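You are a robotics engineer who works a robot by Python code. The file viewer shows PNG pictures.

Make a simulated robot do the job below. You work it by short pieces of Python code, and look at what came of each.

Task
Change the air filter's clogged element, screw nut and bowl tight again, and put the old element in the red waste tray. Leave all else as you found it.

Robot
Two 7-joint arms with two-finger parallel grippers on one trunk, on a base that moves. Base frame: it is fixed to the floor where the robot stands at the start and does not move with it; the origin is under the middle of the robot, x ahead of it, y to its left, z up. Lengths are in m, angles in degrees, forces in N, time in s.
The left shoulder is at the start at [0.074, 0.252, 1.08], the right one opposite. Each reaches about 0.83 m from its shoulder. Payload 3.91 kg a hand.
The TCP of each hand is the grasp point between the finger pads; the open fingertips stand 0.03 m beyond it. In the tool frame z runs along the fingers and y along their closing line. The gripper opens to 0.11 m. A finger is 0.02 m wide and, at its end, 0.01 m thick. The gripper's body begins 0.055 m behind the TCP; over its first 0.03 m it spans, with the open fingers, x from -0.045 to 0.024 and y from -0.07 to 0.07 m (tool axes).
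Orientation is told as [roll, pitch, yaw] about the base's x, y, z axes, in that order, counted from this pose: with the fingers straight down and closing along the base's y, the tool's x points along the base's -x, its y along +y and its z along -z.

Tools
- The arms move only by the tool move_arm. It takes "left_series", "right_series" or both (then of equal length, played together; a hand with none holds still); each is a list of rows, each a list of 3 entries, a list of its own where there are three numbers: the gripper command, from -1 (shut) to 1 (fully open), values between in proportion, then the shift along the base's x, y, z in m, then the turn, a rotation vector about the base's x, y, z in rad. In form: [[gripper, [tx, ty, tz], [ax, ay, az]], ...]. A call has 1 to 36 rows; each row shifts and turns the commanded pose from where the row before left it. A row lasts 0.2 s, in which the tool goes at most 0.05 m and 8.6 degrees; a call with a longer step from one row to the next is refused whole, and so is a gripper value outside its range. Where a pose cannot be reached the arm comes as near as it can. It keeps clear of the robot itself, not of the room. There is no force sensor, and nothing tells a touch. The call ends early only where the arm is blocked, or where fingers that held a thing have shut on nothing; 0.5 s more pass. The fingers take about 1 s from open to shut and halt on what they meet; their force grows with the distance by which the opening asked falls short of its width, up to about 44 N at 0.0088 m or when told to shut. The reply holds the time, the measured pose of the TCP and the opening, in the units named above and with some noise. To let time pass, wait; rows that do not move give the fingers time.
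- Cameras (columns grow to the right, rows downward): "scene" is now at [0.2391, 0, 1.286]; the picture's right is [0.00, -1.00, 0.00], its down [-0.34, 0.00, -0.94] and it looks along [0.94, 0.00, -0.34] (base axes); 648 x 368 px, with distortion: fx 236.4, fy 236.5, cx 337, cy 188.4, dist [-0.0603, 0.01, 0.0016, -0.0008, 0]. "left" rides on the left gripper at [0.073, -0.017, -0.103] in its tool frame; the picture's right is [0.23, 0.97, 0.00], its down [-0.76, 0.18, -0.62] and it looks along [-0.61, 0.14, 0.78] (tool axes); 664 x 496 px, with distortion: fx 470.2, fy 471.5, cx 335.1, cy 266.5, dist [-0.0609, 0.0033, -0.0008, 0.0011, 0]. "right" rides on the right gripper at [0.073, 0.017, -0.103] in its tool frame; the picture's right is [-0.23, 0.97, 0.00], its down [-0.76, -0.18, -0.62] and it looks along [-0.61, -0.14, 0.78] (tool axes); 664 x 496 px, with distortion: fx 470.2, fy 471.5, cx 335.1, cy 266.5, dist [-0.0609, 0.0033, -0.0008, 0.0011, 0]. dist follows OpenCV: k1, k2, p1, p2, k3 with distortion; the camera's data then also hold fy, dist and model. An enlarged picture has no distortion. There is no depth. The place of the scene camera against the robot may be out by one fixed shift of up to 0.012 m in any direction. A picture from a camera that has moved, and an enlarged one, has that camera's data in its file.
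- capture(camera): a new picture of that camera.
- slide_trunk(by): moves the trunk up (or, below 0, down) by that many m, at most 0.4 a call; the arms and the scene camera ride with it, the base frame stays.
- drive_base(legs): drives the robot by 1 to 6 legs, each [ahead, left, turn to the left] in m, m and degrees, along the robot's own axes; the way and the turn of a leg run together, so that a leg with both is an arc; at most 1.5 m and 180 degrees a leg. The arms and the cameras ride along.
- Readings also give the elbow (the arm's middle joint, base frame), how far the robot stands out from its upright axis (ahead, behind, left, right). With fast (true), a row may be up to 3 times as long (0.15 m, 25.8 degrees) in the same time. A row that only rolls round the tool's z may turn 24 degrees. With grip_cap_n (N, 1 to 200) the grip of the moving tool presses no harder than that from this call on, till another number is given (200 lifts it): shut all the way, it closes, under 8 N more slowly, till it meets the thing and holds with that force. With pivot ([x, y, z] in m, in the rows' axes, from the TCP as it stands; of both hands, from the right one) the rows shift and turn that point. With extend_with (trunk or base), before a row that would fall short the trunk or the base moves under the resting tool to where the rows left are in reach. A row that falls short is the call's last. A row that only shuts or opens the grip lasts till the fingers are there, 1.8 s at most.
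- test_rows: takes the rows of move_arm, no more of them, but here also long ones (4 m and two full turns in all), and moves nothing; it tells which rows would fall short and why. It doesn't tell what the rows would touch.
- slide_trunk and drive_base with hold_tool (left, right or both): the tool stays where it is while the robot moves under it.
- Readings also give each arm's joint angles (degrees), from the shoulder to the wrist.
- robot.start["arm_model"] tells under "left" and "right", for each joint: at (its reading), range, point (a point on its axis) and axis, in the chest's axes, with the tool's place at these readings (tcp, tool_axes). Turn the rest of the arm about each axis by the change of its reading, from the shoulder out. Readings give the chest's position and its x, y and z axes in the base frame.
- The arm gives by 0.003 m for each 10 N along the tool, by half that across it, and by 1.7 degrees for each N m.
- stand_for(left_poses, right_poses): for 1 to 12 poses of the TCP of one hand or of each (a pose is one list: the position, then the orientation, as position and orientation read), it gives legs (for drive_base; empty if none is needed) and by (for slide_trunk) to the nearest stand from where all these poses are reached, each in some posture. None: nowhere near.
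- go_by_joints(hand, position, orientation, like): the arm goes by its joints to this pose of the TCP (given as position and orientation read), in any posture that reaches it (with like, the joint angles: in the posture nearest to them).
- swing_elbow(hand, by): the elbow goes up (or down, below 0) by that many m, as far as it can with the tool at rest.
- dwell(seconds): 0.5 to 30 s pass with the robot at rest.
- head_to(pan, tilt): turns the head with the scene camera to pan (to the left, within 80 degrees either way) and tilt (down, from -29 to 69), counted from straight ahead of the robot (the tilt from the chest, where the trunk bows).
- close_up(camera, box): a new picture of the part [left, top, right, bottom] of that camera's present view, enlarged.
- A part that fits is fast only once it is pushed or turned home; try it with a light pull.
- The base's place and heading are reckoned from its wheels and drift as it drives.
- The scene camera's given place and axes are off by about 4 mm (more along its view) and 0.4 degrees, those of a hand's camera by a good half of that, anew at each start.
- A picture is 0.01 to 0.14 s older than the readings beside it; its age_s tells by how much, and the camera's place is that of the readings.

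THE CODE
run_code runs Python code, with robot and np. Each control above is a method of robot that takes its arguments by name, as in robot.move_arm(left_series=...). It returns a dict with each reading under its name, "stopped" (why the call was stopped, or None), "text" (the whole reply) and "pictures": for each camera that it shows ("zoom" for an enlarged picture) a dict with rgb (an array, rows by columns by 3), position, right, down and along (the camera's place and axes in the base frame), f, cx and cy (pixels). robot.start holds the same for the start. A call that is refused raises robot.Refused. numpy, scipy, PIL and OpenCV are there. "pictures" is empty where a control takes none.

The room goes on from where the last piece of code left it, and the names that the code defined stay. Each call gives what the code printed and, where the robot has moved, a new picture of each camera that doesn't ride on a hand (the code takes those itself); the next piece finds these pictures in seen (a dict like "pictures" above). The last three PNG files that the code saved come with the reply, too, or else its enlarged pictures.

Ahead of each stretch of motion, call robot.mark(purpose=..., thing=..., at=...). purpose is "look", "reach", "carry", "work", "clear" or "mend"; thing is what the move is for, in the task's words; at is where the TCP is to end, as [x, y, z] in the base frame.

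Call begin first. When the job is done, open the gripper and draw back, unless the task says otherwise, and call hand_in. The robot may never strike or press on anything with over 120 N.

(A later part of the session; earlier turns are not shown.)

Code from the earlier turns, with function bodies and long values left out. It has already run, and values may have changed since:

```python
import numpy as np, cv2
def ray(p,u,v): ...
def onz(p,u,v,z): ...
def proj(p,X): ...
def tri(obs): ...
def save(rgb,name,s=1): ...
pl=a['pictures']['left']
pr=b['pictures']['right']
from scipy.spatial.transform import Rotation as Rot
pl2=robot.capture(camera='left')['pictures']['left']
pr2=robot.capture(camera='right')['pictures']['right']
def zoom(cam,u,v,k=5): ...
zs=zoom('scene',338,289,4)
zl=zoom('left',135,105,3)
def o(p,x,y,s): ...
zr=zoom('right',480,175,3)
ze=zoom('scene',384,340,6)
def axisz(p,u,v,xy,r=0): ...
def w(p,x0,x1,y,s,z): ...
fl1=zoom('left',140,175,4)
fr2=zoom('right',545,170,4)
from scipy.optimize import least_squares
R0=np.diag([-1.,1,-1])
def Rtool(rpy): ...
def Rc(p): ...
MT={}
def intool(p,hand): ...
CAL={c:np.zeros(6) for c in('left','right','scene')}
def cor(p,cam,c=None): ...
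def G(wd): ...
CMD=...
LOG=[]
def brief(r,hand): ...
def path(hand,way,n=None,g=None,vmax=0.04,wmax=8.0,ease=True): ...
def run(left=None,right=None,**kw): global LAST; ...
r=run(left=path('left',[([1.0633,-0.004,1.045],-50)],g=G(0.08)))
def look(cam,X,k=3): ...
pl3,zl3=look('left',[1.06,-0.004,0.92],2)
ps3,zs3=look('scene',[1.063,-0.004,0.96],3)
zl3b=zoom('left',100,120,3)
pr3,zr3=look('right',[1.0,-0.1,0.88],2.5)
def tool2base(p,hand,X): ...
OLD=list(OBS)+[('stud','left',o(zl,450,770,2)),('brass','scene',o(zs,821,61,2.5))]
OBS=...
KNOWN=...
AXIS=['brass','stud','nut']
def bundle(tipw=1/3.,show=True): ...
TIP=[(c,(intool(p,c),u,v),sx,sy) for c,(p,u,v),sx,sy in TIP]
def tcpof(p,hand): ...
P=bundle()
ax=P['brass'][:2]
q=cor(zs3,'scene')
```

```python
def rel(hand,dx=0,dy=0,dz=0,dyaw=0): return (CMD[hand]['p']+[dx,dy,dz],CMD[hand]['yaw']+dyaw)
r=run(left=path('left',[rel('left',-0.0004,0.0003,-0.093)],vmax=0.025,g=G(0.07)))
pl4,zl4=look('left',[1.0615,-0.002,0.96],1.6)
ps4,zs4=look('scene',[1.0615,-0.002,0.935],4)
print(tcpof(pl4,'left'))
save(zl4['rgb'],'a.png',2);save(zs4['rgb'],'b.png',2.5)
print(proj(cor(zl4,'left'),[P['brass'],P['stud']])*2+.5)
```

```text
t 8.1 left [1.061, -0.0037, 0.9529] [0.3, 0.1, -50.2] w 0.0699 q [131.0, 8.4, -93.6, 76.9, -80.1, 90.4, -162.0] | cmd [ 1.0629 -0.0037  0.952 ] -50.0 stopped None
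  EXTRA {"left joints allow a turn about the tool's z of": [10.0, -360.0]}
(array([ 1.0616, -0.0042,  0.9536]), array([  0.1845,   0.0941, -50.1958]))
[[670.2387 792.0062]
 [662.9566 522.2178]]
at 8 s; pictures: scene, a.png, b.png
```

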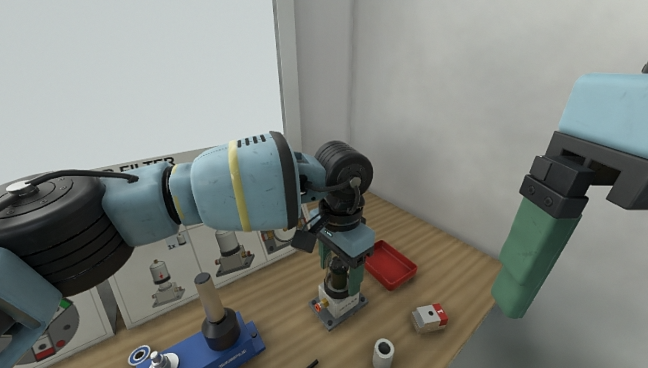

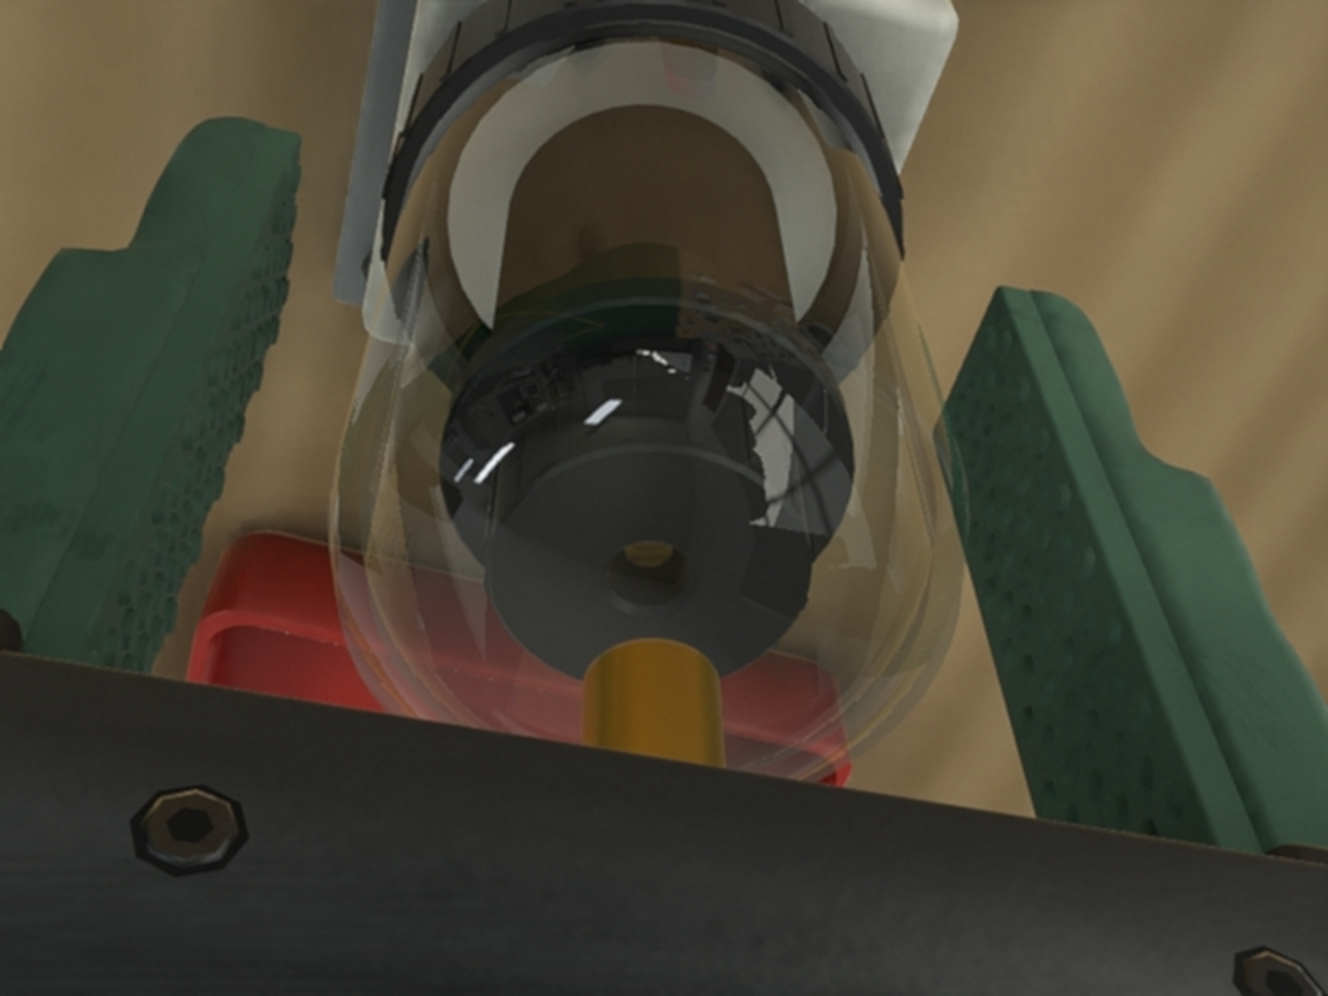

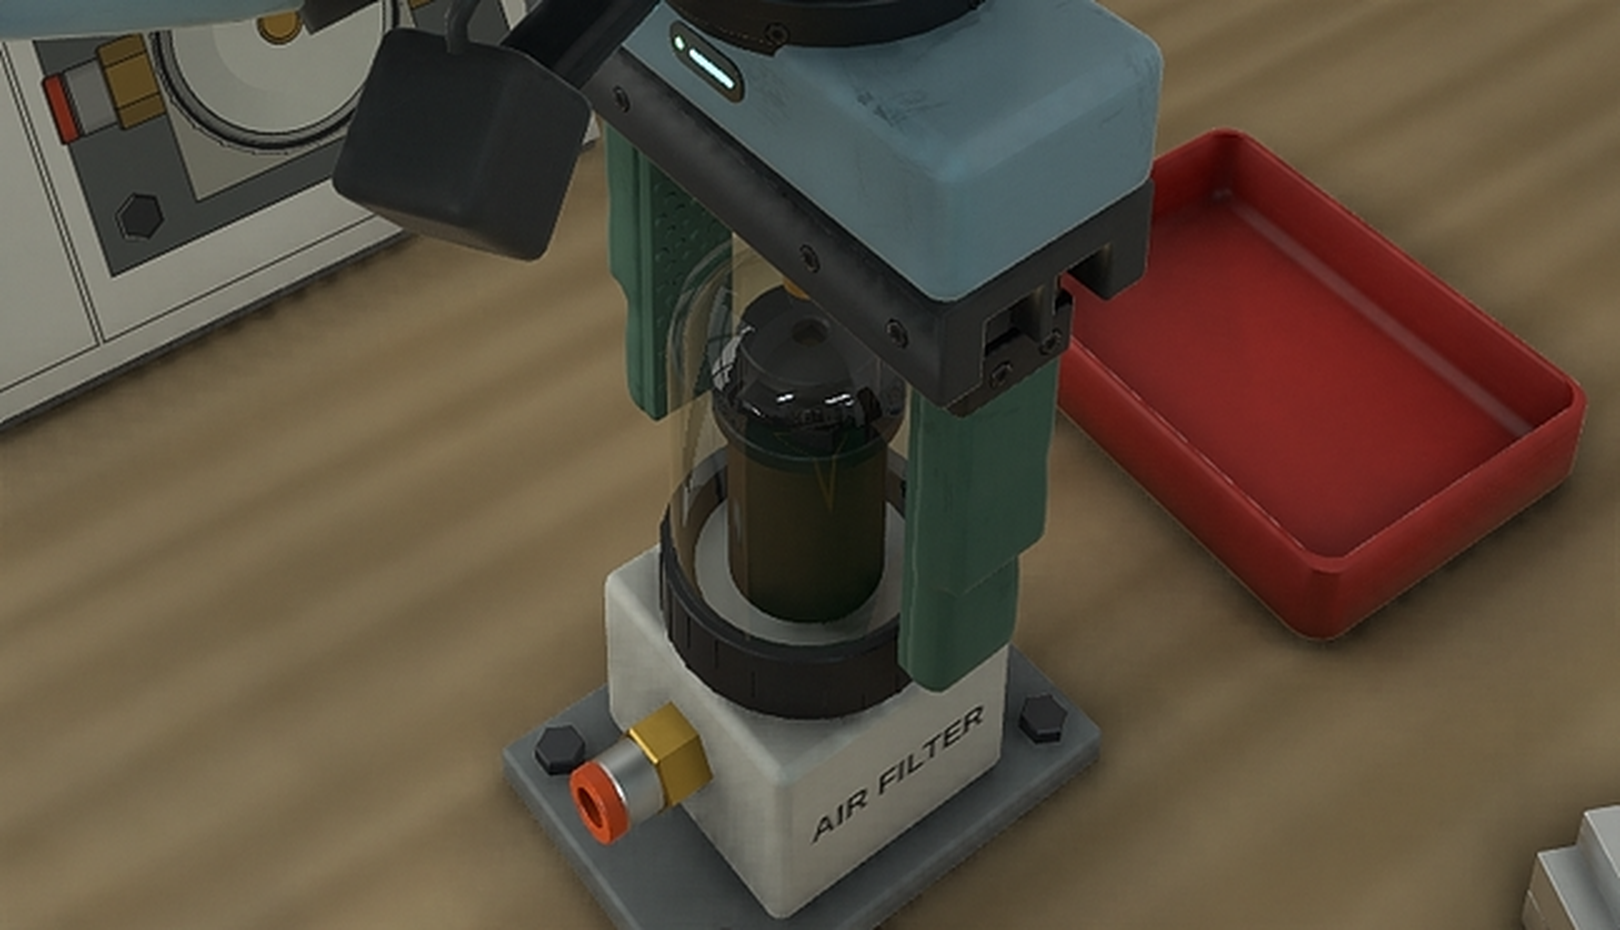

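```python
# stations: all pictures of one camera at one standstill share one pose error
def key(p): return tuple(np.round(np.r_[p['position'],p['along']],4))
READ={}
def note_station(p,hand,r,cmd=None): READ[key(p)]=(hand,p,np.array(r[hand+'_position']),None if cmd is None else np.array(cmd))
note_station(pl3,'left',LOG[0],[1.0633,-0.004,1.045]);note_station(pl4,'left',LOG[1],CMD['left']['p']);note_station(pr3,'right',LOG[0])
OBS+=[('nut','left',o(zl4,648,577,2)),('nut','scene',o(zs4,812,328,2.5)),('B','scene',o(zs4,559,747,2.5)),('C','scene',o(zs4,1044,716,2.5))]
KNOWN+=[('scene',o(zs4,656,420,2.5),pl4,'left',(1,0.035)),('scene',o(zs4,898,665,2.5),pl4,'left',(1,-0.035))]
def fproj(p,R,t,X):
    c=(X-t)@R
    if p.get('dist') is not None:
        q=dict(p);q['position']=t;q['right'],q['down'],q['along']=R.T;return proj(q,X)[0]
    return np.array([p['cx']+p['f']*c[0]/c[2],p['cy']+p['f']*c[1]/c[2]])
def rv(v): return cv2.Rodrigues(np.asarray(v,float))[0]
ST={}
def bundle(show=True):
    ALL=OBS+OLD
    names=sorted({n for n,_,_ in ALL});cams=['left','right','scene']
    pics={}
    for n,c,(p,u,v) in ALL: pics[key(p)]=(c,p)
    for c,(p,u,v),ph,hand,_ in KNOWN: pics[key(p)]=(c,p);pics[key(ph)]=(hand,ph)
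    keys=list(pics);N=21+3*len(names);oldk={key(p) for _,_,(p,u,v) in OLD}
    X0=[P[m] if m in P else tri([ob for n,_,ob in ALL if n==m])[0] for m in names]
    x0=np.concatenate([CAL[c] for c in cams]+[[0.0097,0.055,0.03]]+X0+[ST.get(k,np.zeros(6)) for k in keys]+[np.zeros(6)])
    def res(x):
        C={c:x[6*i:6*i+6] for i,c in enumerate(cams)};out=[];Pn={n:x[21+3*i:24+3*i] for i,n in enumerate(names)}
        nom={};tr={}
        for i,k in enumerate(keys):
            c,p=pics[k];dl=x[N+6*i:N+6*i+6];R=rv(dl[3:])@Rc(p);t=p['position']+dl[:3];nom[k]=(R,t);tr[k]=(R@rv(C[c][3:]),t+R@C[c][:3])
            f=2 if k in oldk else 1
            out+=list(dl[:3]/0.0008/f)+list(dl[3:]/0.0012/f)
            if k in READ:
                hand,_,rd,cmd=READ[k];tcp=t-R@MT[hand][0].T@MT[hand][1];out+=list((tcp-rd)/0.0009)
                if cmd is not None: out+=list((tcp-cmd-(x[-6:-3] if hand=='left' else x[-3:]))/0.0005)
        out+=list(x[-6:]/0.003)
        for n,c,(p,u,v) in ALL: out+=list((fproj(p,*tr[key(p)],Pn[n])-[u,v])/(0.5+p['f']*0.00005/np.linalg.norm(Pn[n]-p['position'])))
        for c,(p,u,v),sx,sy in TIP: out+=list((fproj(p,Rc(p)@rv(C[c][3:]),p['position']+Rc(p)@C[c][:3],np.array([sx*x[18],sy*x[19],x[20]]))-[u,v])/3)
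        for c,(p,u,v),ph,hand,(sx,y) in KNOWN:
            R,t=nom[key(ph)];X=t+R@MT[hand][0].T@(np.array([sx*x[18],y+np.sign(y)*(x[19]-0.055),x[20]])-MT[hand][1])
            out+=list((fproj(p,*tr[key(p)],X)-[u,v])/1.0)
        for c in cams:
            s=(0.007,0.006) if c=='scene' else (0.0025,0.0035)
            out+=list(C[c][:3]/s[0])+list(C[c][3:]/s[1])
        out+=[(x[18]-0.01)/0.002,(x[19]-0.055)/0.0005,(x[20]-0.03)/0.001]
        m=(Pn['B']+Pn['C'])/2
        for n in AXIS: out+=list((Pn[n]-m)[:2]/0.0002)
        out+=[(Pn['A'][2]-Pn['B'][2])/0.0002,(Pn['A'][2]-Pn['C'][2])/0.0002]
        return np.array(out)
    s=least_squares(res,x0,x_scale=0.001,loss='soft_l1',f_scale=2);x=s.x
    for i,c in enumerate(cams): CAL[c]=x[6*i:6*i+6]
    for i,k in enumerate(keys): ST[k]=x[N+6*i:N+6*i+6]
    Pn={n:x[21+3*i:24+3*i] for i,n in enumerate(names)}
    if show:
        for c in cams: print(c,CAL[c][:3]*1000,np.degrees(CAL[c][3:]))
        print('tip',x[18:21],'cmd offs',x[-6:],'cost',s.cost,'maxres',np.abs(s.fun).max())
        for n in names: print(n,Pn[n])
    return Pn
def st(p):
    dl=ST.get(key(p),np.zeros(6));q=dict(p);q['position']=p['position']+dl[:3];q['right'],q['down'],q['along']=(rv(dl[3:])@Rc(p)).T;return q
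P=bundle()
print(tcpof(st(pl3),'left'),tcpof(st(pl4),'left'))
print(ps3['position'],ps4['position'],ps3['along'],ps4['along'],key(pl4)==key(zl4))
```

```text
left [-1.1849 -0.5608 -2.7804] [-0.037   0.2545 -0.139 ]
right [-0.5918 -0.8594  2.3052] [ 0.0227  0.0048 -0.0279]
scene [-4.9119  4.59   -2.5548] [-0.1905  0.2199 -0.3844]
tip [0.0097 0.0558 0.0298] cmd offs [-0.0012  0.0005  0.0008 -0.      0.     -0.    ] cost 22.62277754564175 maxres 1.7000926600596293
A [1.0152 0.0131 0.8608]
B [1.0579 0.0461 0.8607]
C [ 1.0652 -0.0518  0.8609]
brass [ 1.0616 -0.003   0.9934]
jaw [ 1.0194 -0.1711  0.879 ]
new [ 0.9525 -0.0729  0.8916]
nut [ 1.0615 -0.0028  0.9685]
stud [ 1.0615 -0.0027  0.9654]
(array([ 1.0622, -0.0033,  1.0456]), array([  0.2291,   0.0278, -50.1789])) (array([ 1.0616, -0.0034,  0.9529]), array([  0.1949,   0.1074, -50.1994]))
[ 0.7531 -0.0012  1.2734] [ 0.7527 -0.0013  1.2747] [ 0.8917 -0.0007 -0.4527] [ 0.8917 -0.0007 -0.4525] True
at 8 s; pictures: none, as the robot has not moved
```

```python
def turn(g,deg,dz,first=(3,6,12),top=22.,last=(10,),dxy=(0,0)):
    a=abs(deg);first=list(first);last=list(last);rest=a-sum(first)-sum(last)
    if rest<0: steps=np.array(first+last)*a/(sum(first)+sum(last))
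    else:
        n=int(np.ceil(rest/top));steps=np.array(first+([rest/n]*n if n else [])+last)
    return [[float(g),[float(dxy[0]*s/a),float(dxy[1]*s/a),float(dz*s/a)],[0.,0.,float(np.radians(s)*np.sign(deg))]] for s in steps]
ringbox=[284,262,392,323]
def ringpic(): return robot.close_up(camera='scene',box=ringbox)['pictures']['zoom']
ring0=ringpic()
robot.mark(purpose='work',thing='bowl',at=[1.0615,-0.003,0.955])
r=run(left=[[G(0.06),[-0.0001,0.0005,0],[0,0,0]],[-1,[0,0,0],[0,0,0]]]+turn(-1,97,0.0005,first=(2,4,8,14)))
pl5,zl5=look('left',[1.0615,-0.003,0.95],1.6);note_station(pl5,'left',r,CMD['left']['p'])
ring1=ringpic()
print(tcpof(pl5,'left'))
save(zl5['rgb'],'a.png',2);save(np.vstack([ring0['rgb'],ring1['rgb']]),'b.png',2)
```

```text
t 10.9 left [1.0618, -0.0033, 0.9541] [0.3, 0.1, 47.0] w 0.0511 q [134.8, 8.1, -98.6, 76.6, -75.2, 87.0, -65.9] | cmd [ 1.0628 -0.0032  0.9525] 47.0 stopped None
  EXTRA {"left joints allow a turn about the tool's z of": [100.0, -260.0]}
(array([ 1.0616, -0.0018,  0.9548]), array([ 0.2136, -0.0321, 47.0861]))
at 11 s; pictures: scene, a.png, b.png
```

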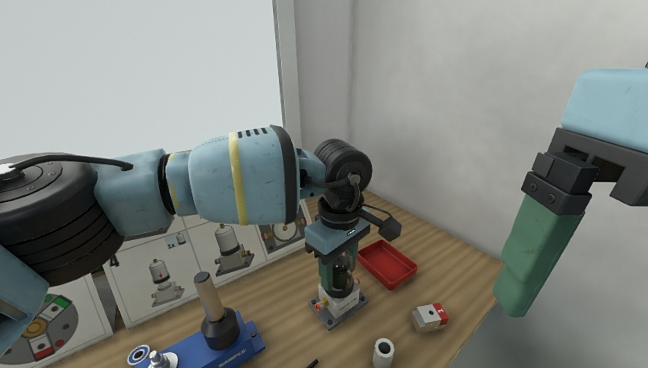

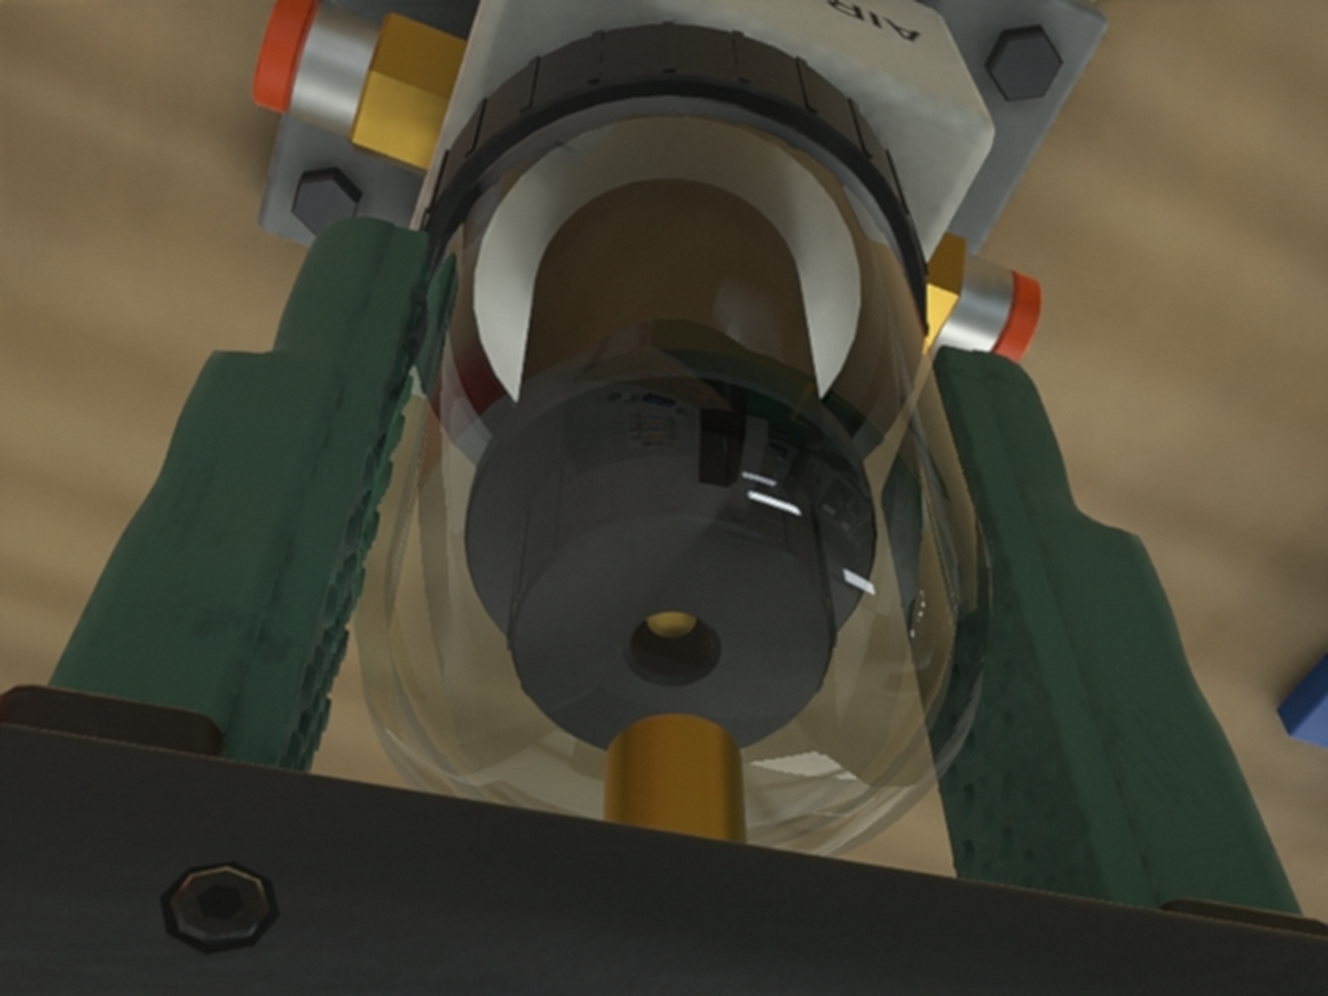

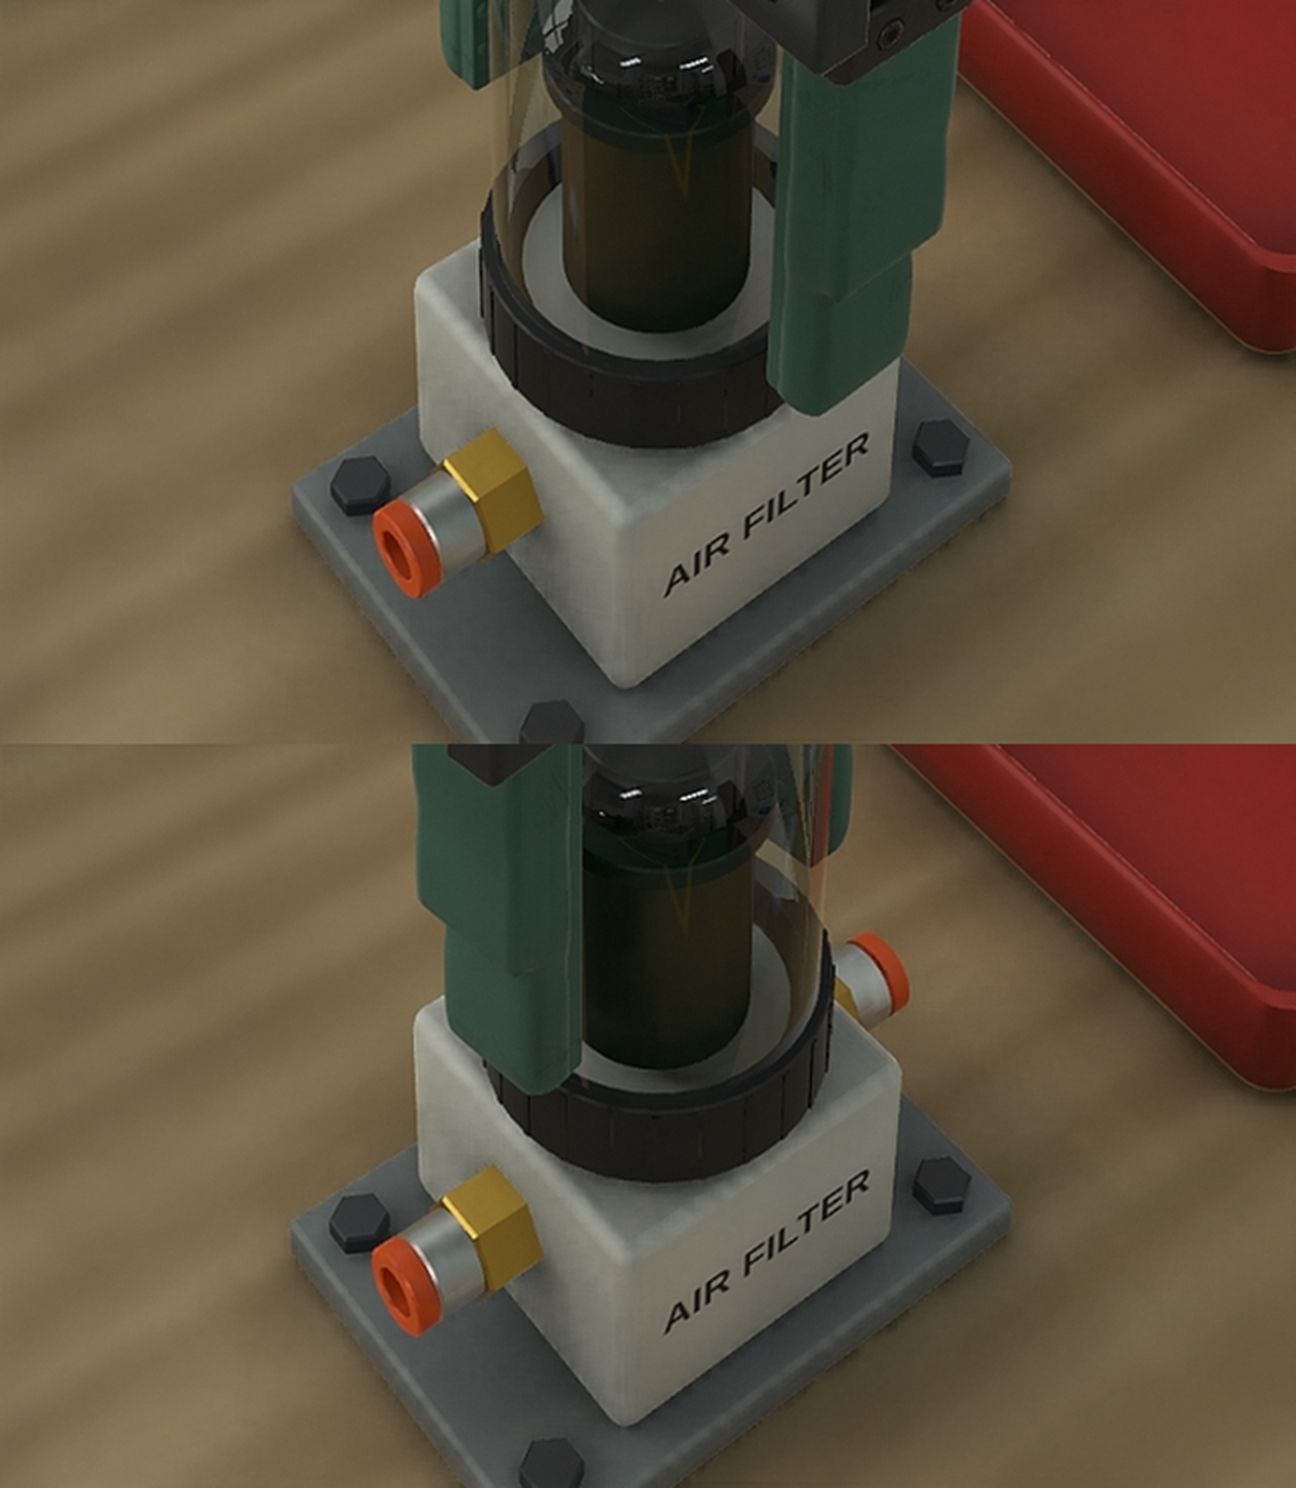

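```python
OBS+=[('nut','left',o(zl5,672.5,649,2)),('A','left',o(zl5,1026,68,2))]
r=run(left=turn(-1,231,0.0018,first=(8,16),last=(12,5)))
LBOX=[120,45,540,359]
def lpic(): return robot.close_up(camera='left',box=LBOX)['pictures']['zoom']
zl6=lpic();note_station(zl6,'left',r,CMD['left']['p'])
ring2=ringpic()
print(tcpof(zl6,'left'))
save(zl6['rgb'],'a.png',2);save(np.vstack([ring1['rgb'],ring2['rgb']]),'b.png',2)
```

```text
t 13.9 left [1.0605, -0.0029, 0.956] [0.2, 0.1, -82.0] w 0.0511 q [151.1, 1.9, -123.6, 77.0, -51.2, 70.1, 156.8] | cmd [ 1.0628 -0.0032  0.9543] 278.0 stopped None
  EXTRA {"left joints allow a turn about the tool's z of": [330.0, -30.0]}
(array([ 1.0622, -0.0042,  0.9561]), array([  0.2874,   0.0096, -81.9644]))
at 14 s; pictures: scene, a.png, b.png
```

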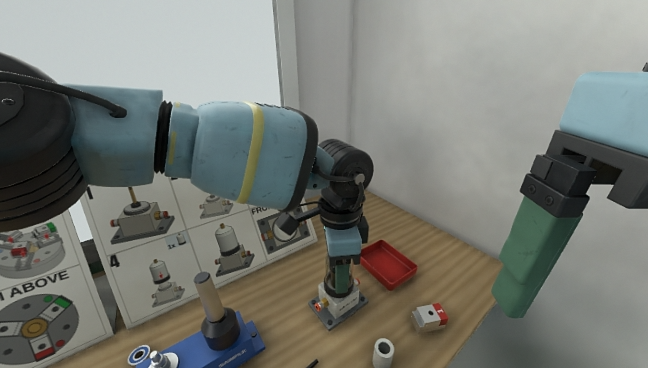

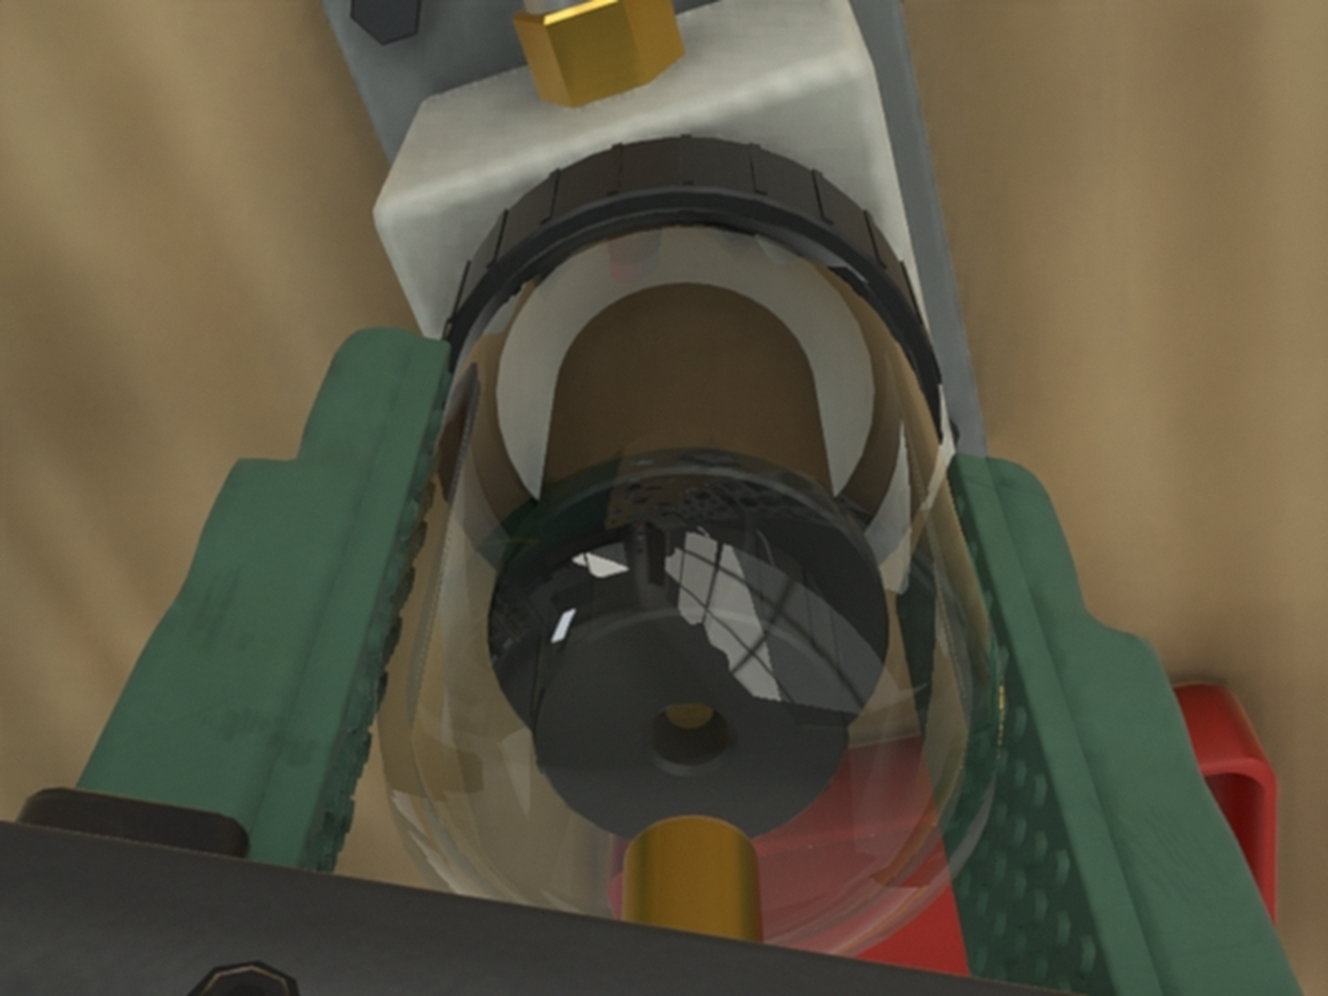

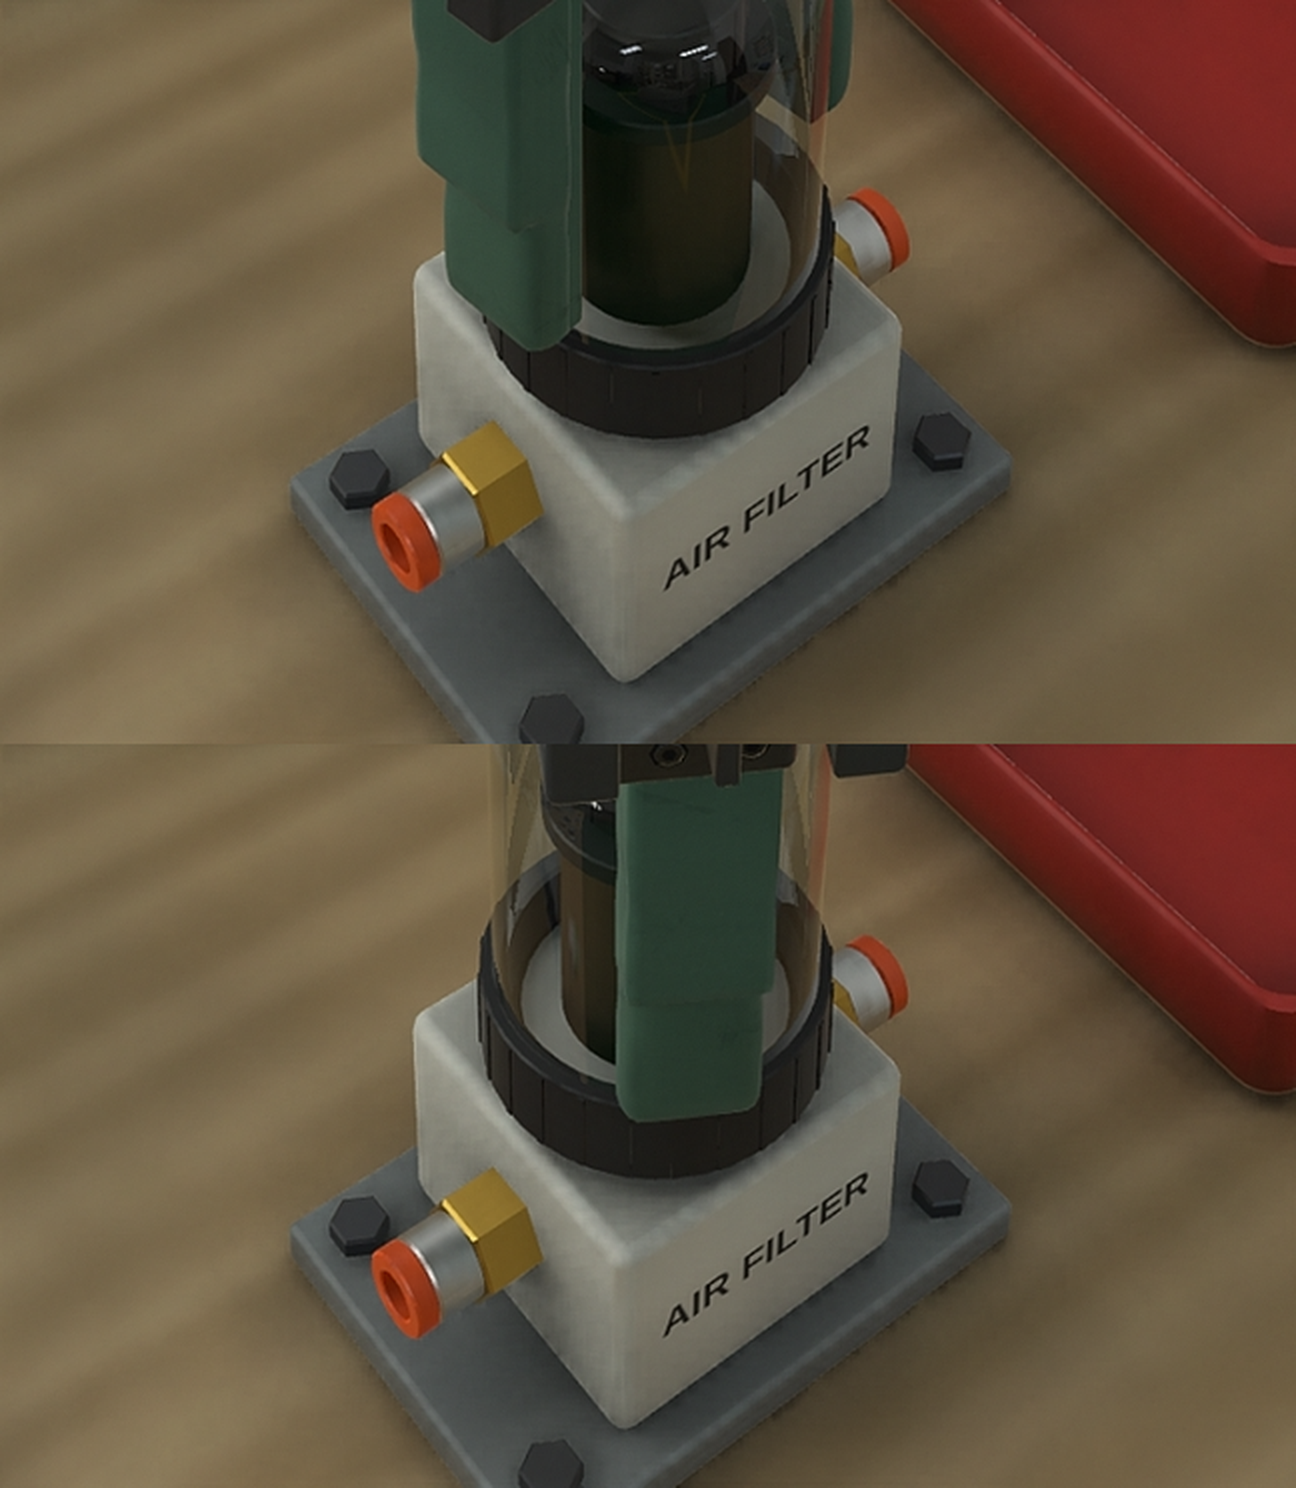

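```python
r=run(left=[[-1,[0,0,0.001],[0,0,np.radians(4)]],[-1,[0,0,0.001],[0,0,np.radians(3)]]])
zl7=lpic();ring3=ringpic()
print(tcpof(zl7,'left'),r['left_elbow'])
save(zl7['rgb'],'a.png',2);save(np.vstack([ring2['rgb'],ring3['rgb']]),'b.png',2)
```

```text
t 14.5 left [1.0605, -0.0029, 0.9561] [0.2, 0.1, -75.3] w 0.0511 q [151.8, 1.5, -124.5, 77.0, -50.2, 69.5, 163.1] | cmd [ 1.0628 -0.0032  0.9563] 285.0 stopped None
  EXTRA {"left joints allow a turn about the tool's z of": [340.0, -20.0]}
(array([ 1.0616, -0.0017,  0.9551]), array([  0.1905,   0.0755, -75.26  ])) [0.8854, 0.2341, 1.2387]
at 14 s; pictures: scene, a.png, b.png
```

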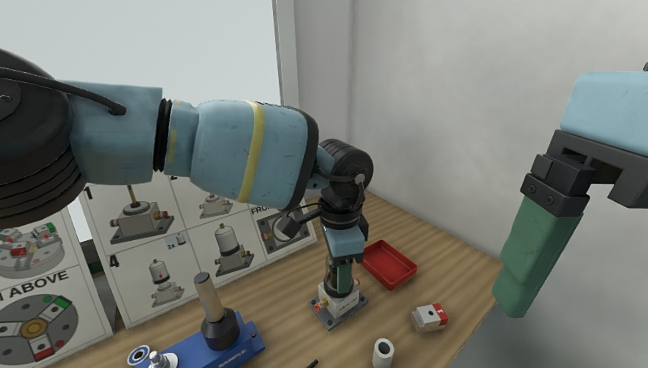

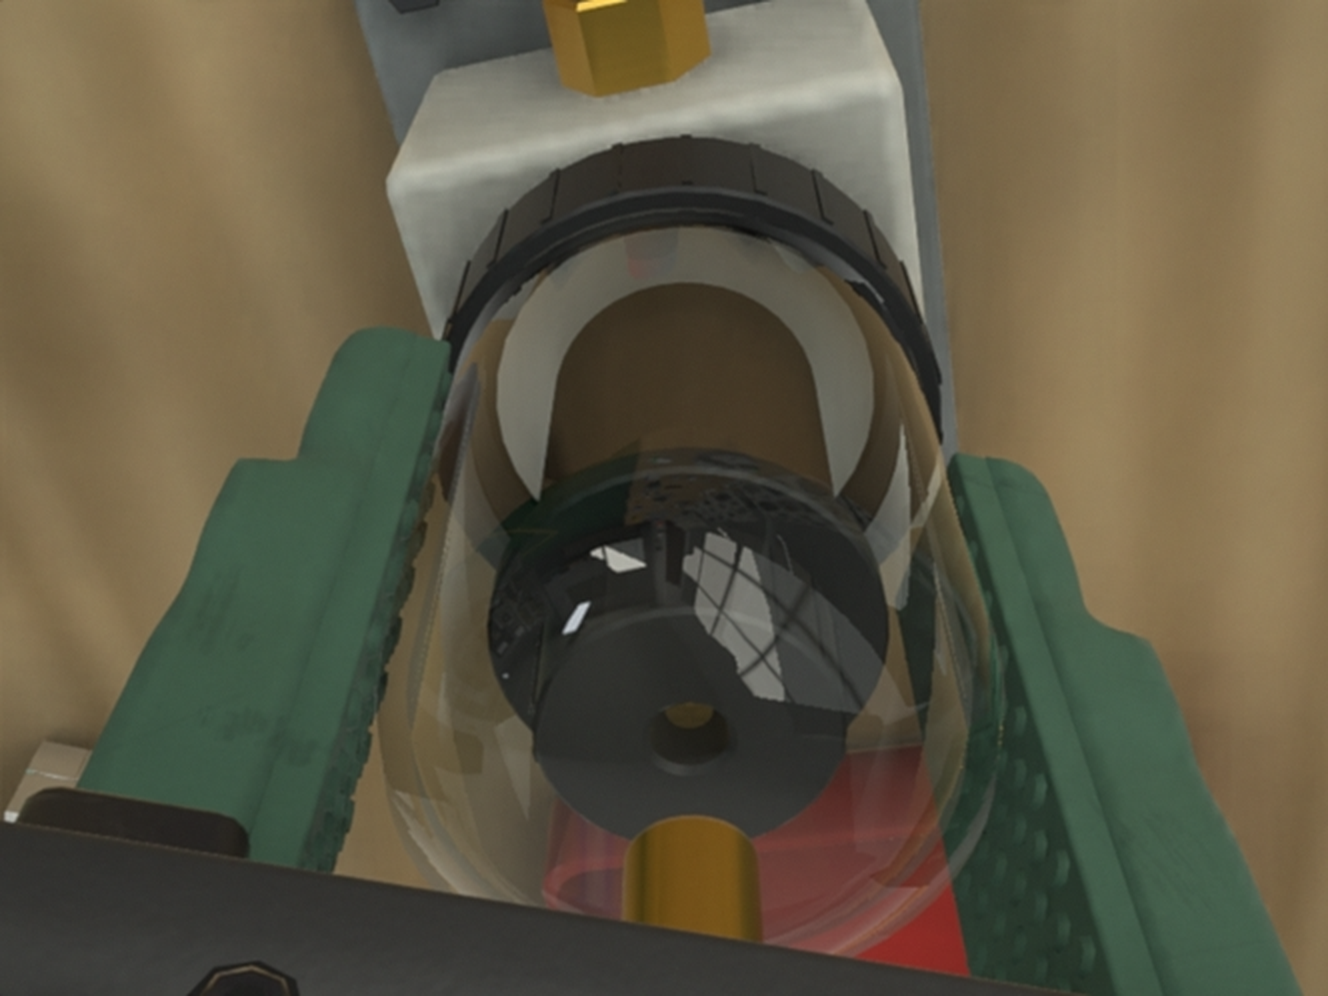

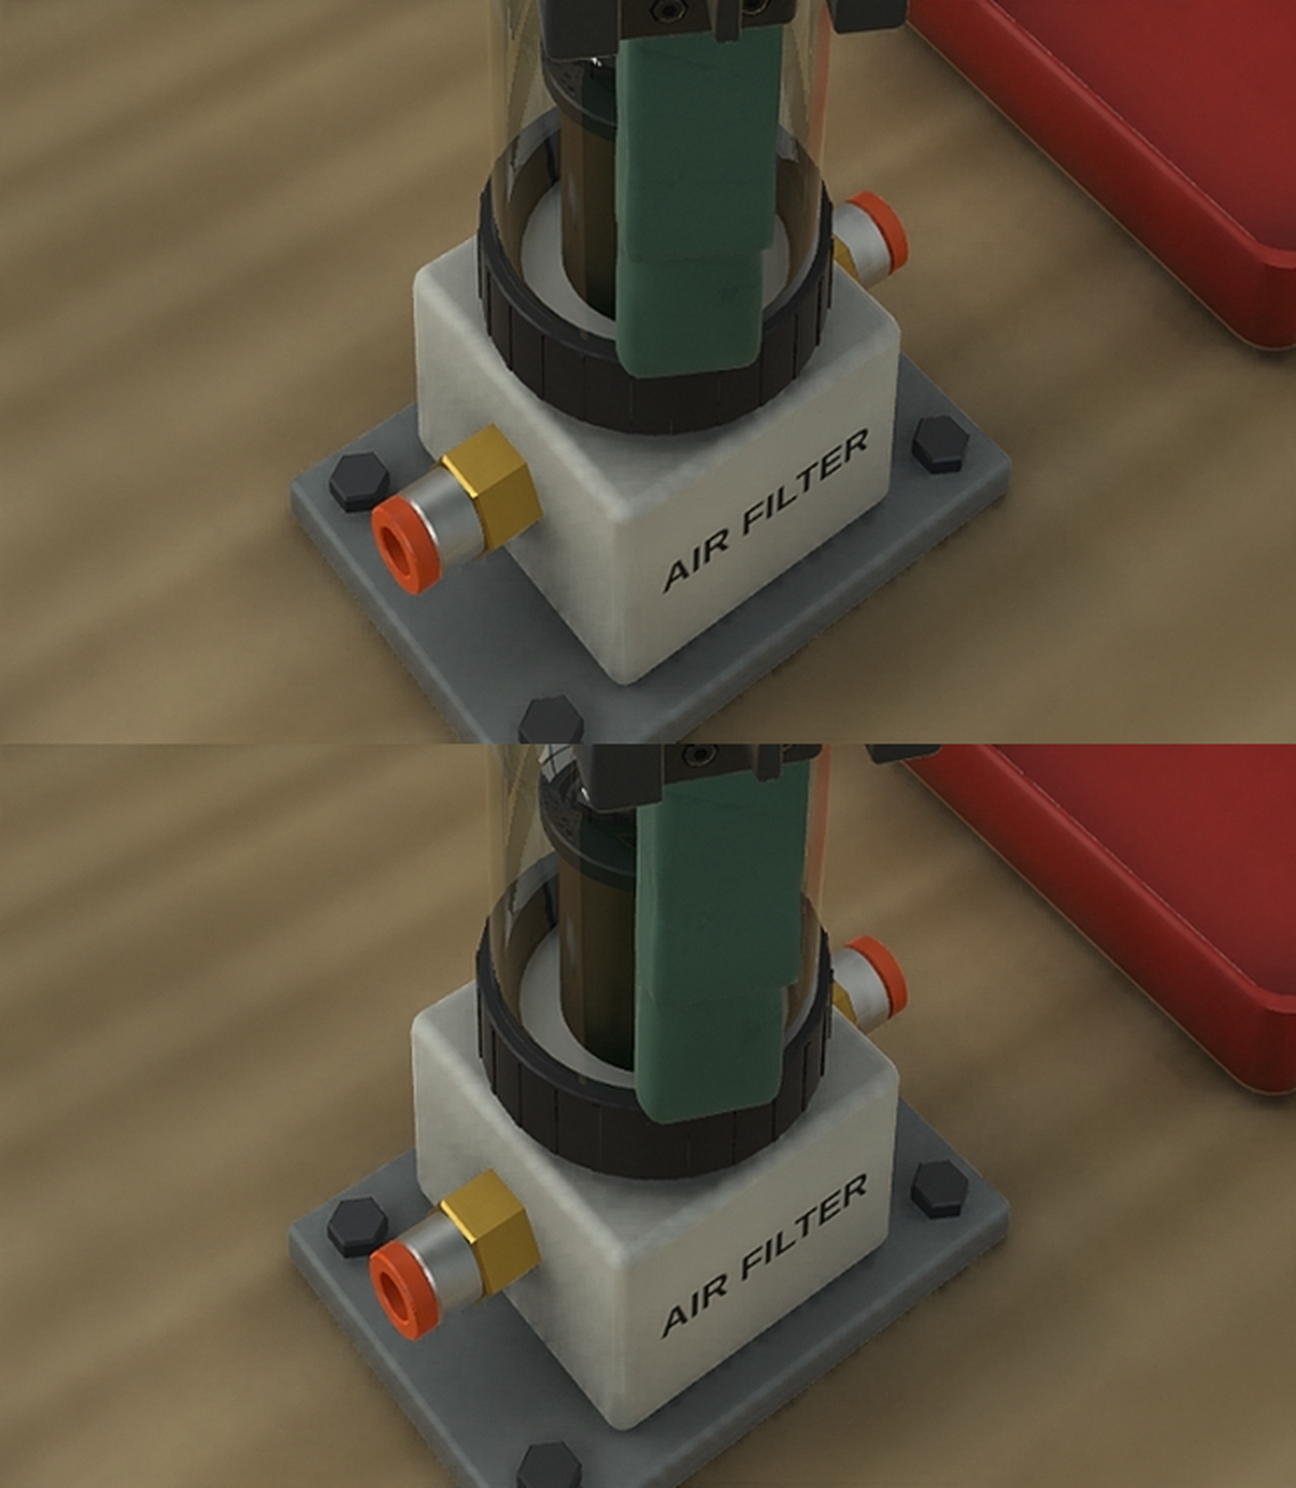

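```python
def axispt(p,hand,x,y,s=2):
    """point of the pixel ray nearest to the tool axis, in the tool frame"""
    oo,d=ray(*o(cor(intool(p,hand),hand),x,y,s));t=-(oo[:2]@d[:2])/(d[:2]@d[:2]);return (oo+t*d)*1000
print(axispt(zl4,'left',648,577),axispt(zl5,'left',672.5,649),axispt(zl6,'left',689,737),axispt(zl7,'left',689,736.5))
g=G(0.064)
r=run(left=[[g,[0,0,0],[0,0,0]]]+turn(g,-333,-0.0016,first=(10,),top=23.5,last=(10,)))
zl8=lpic();note_station(zl8,'left',r,CMD['left']['p'])
print(tcpof(zl8,'left'),r['left_elbow'])
save(zl8['rgb'],'a.png',2)
```

```text
[  0.1056   0.4144 -15.1298] [  0.006    0.0241 -14.4451] [ -0.0184  -0.0743 -12.5546] [ -0.0183  -0.074  -12.4899]
t 18.6 left [1.0609, -0.0035, 0.9554] [0.0, 0.1, -48.5] w 0.064 q [130.7, 8.6, -92.5, 76.9, -80.5, 91.2, -160.3] | cmd [ 1.0628 -0.0032  0.9547] -48.0 stopped None
  EXTRA {"left joints allow a turn about the tool's z of": [10.0, -350.0]}
(array([ 1.0624, -0.0022,  0.9568]), array([  0.1683,  -0.0348, -48.3875])) [0.9173, 0.271, 1.134]
at 19 s; pictures: scene, a.png
```

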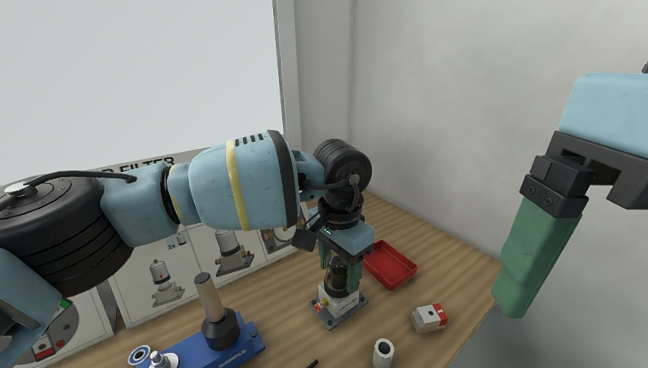

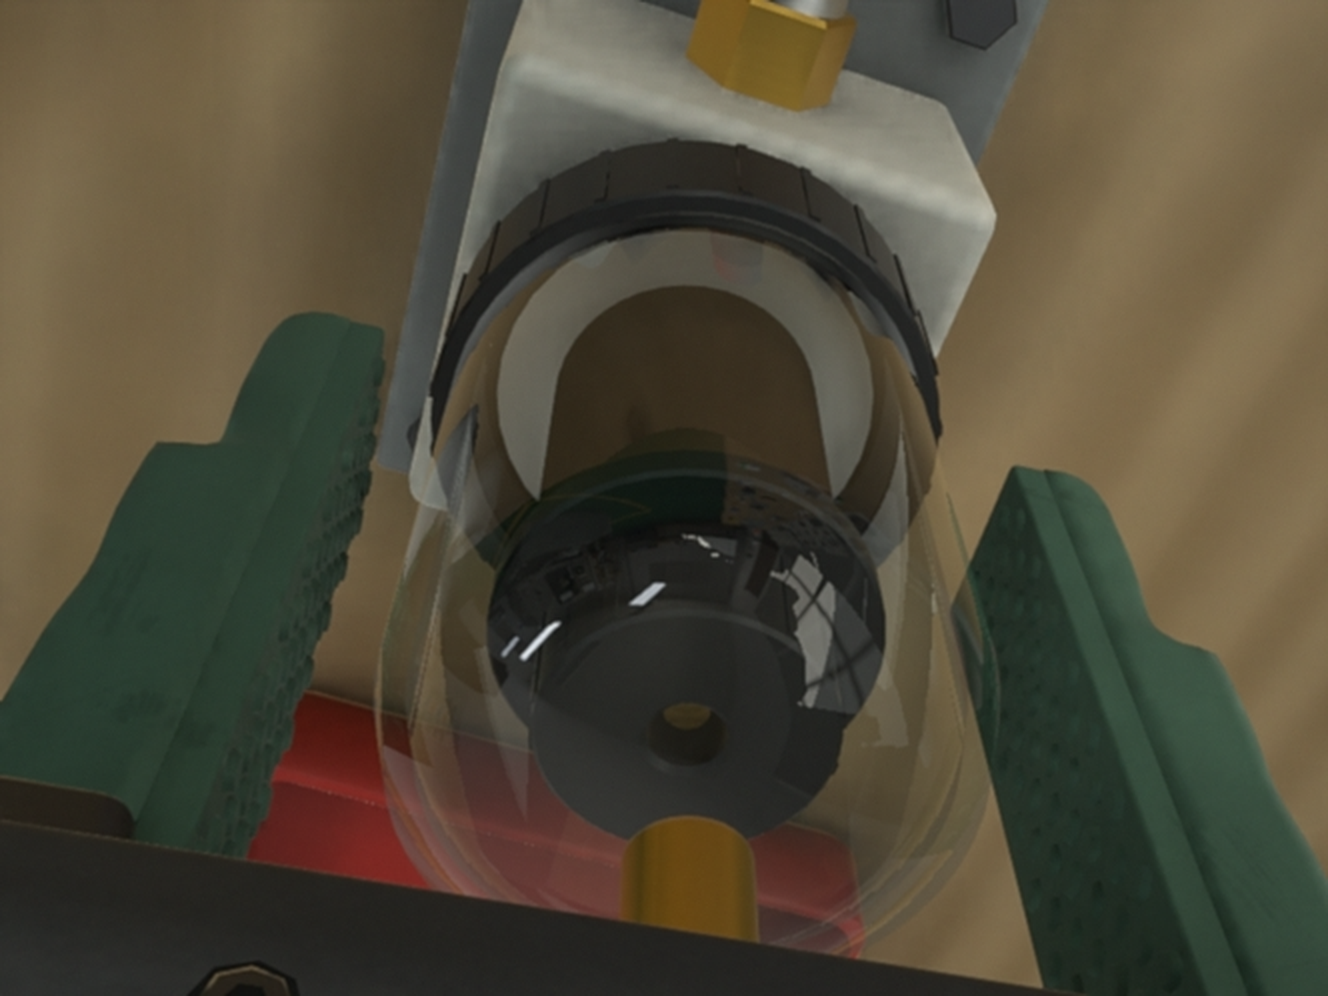

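```python
r=run(left=[[-1,[0,0,0],[0,0,0]]]+turn(-1,333,0.0028+0.0018,first=(6,14),last=(12,5)))
zl9=lpic();ring4=ringpic()
print(tcpof(zl9,'left'),r['left_elbow'])
save(zl9['rgb'],'a.png',2);save(np.vstack([ring3['rgb'],ring4['rgb']]),'b.png',2)
```

```text
t 23.0 left [1.0604, -0.0039, 0.9585] [0.1, 0.0, -74.9] w 0.0508 q [151.3, 2.0, -123.5, 76.8, -50.9, 70.4, 163.6] | cmd [ 1.0628 -0.0032  0.9593] 285.0 stopped None
  EXTRA {"left joints allow a turn about the tool's z of": [340.0, -20.0]}
(array([ 1.0623, -0.0032,  0.9583]), array([  0.0508,  -0.0169, -75.0424])) [0.8866, 0.2377, 1.2327]
at 23 s; pictures: scene, a.png, b.png
```

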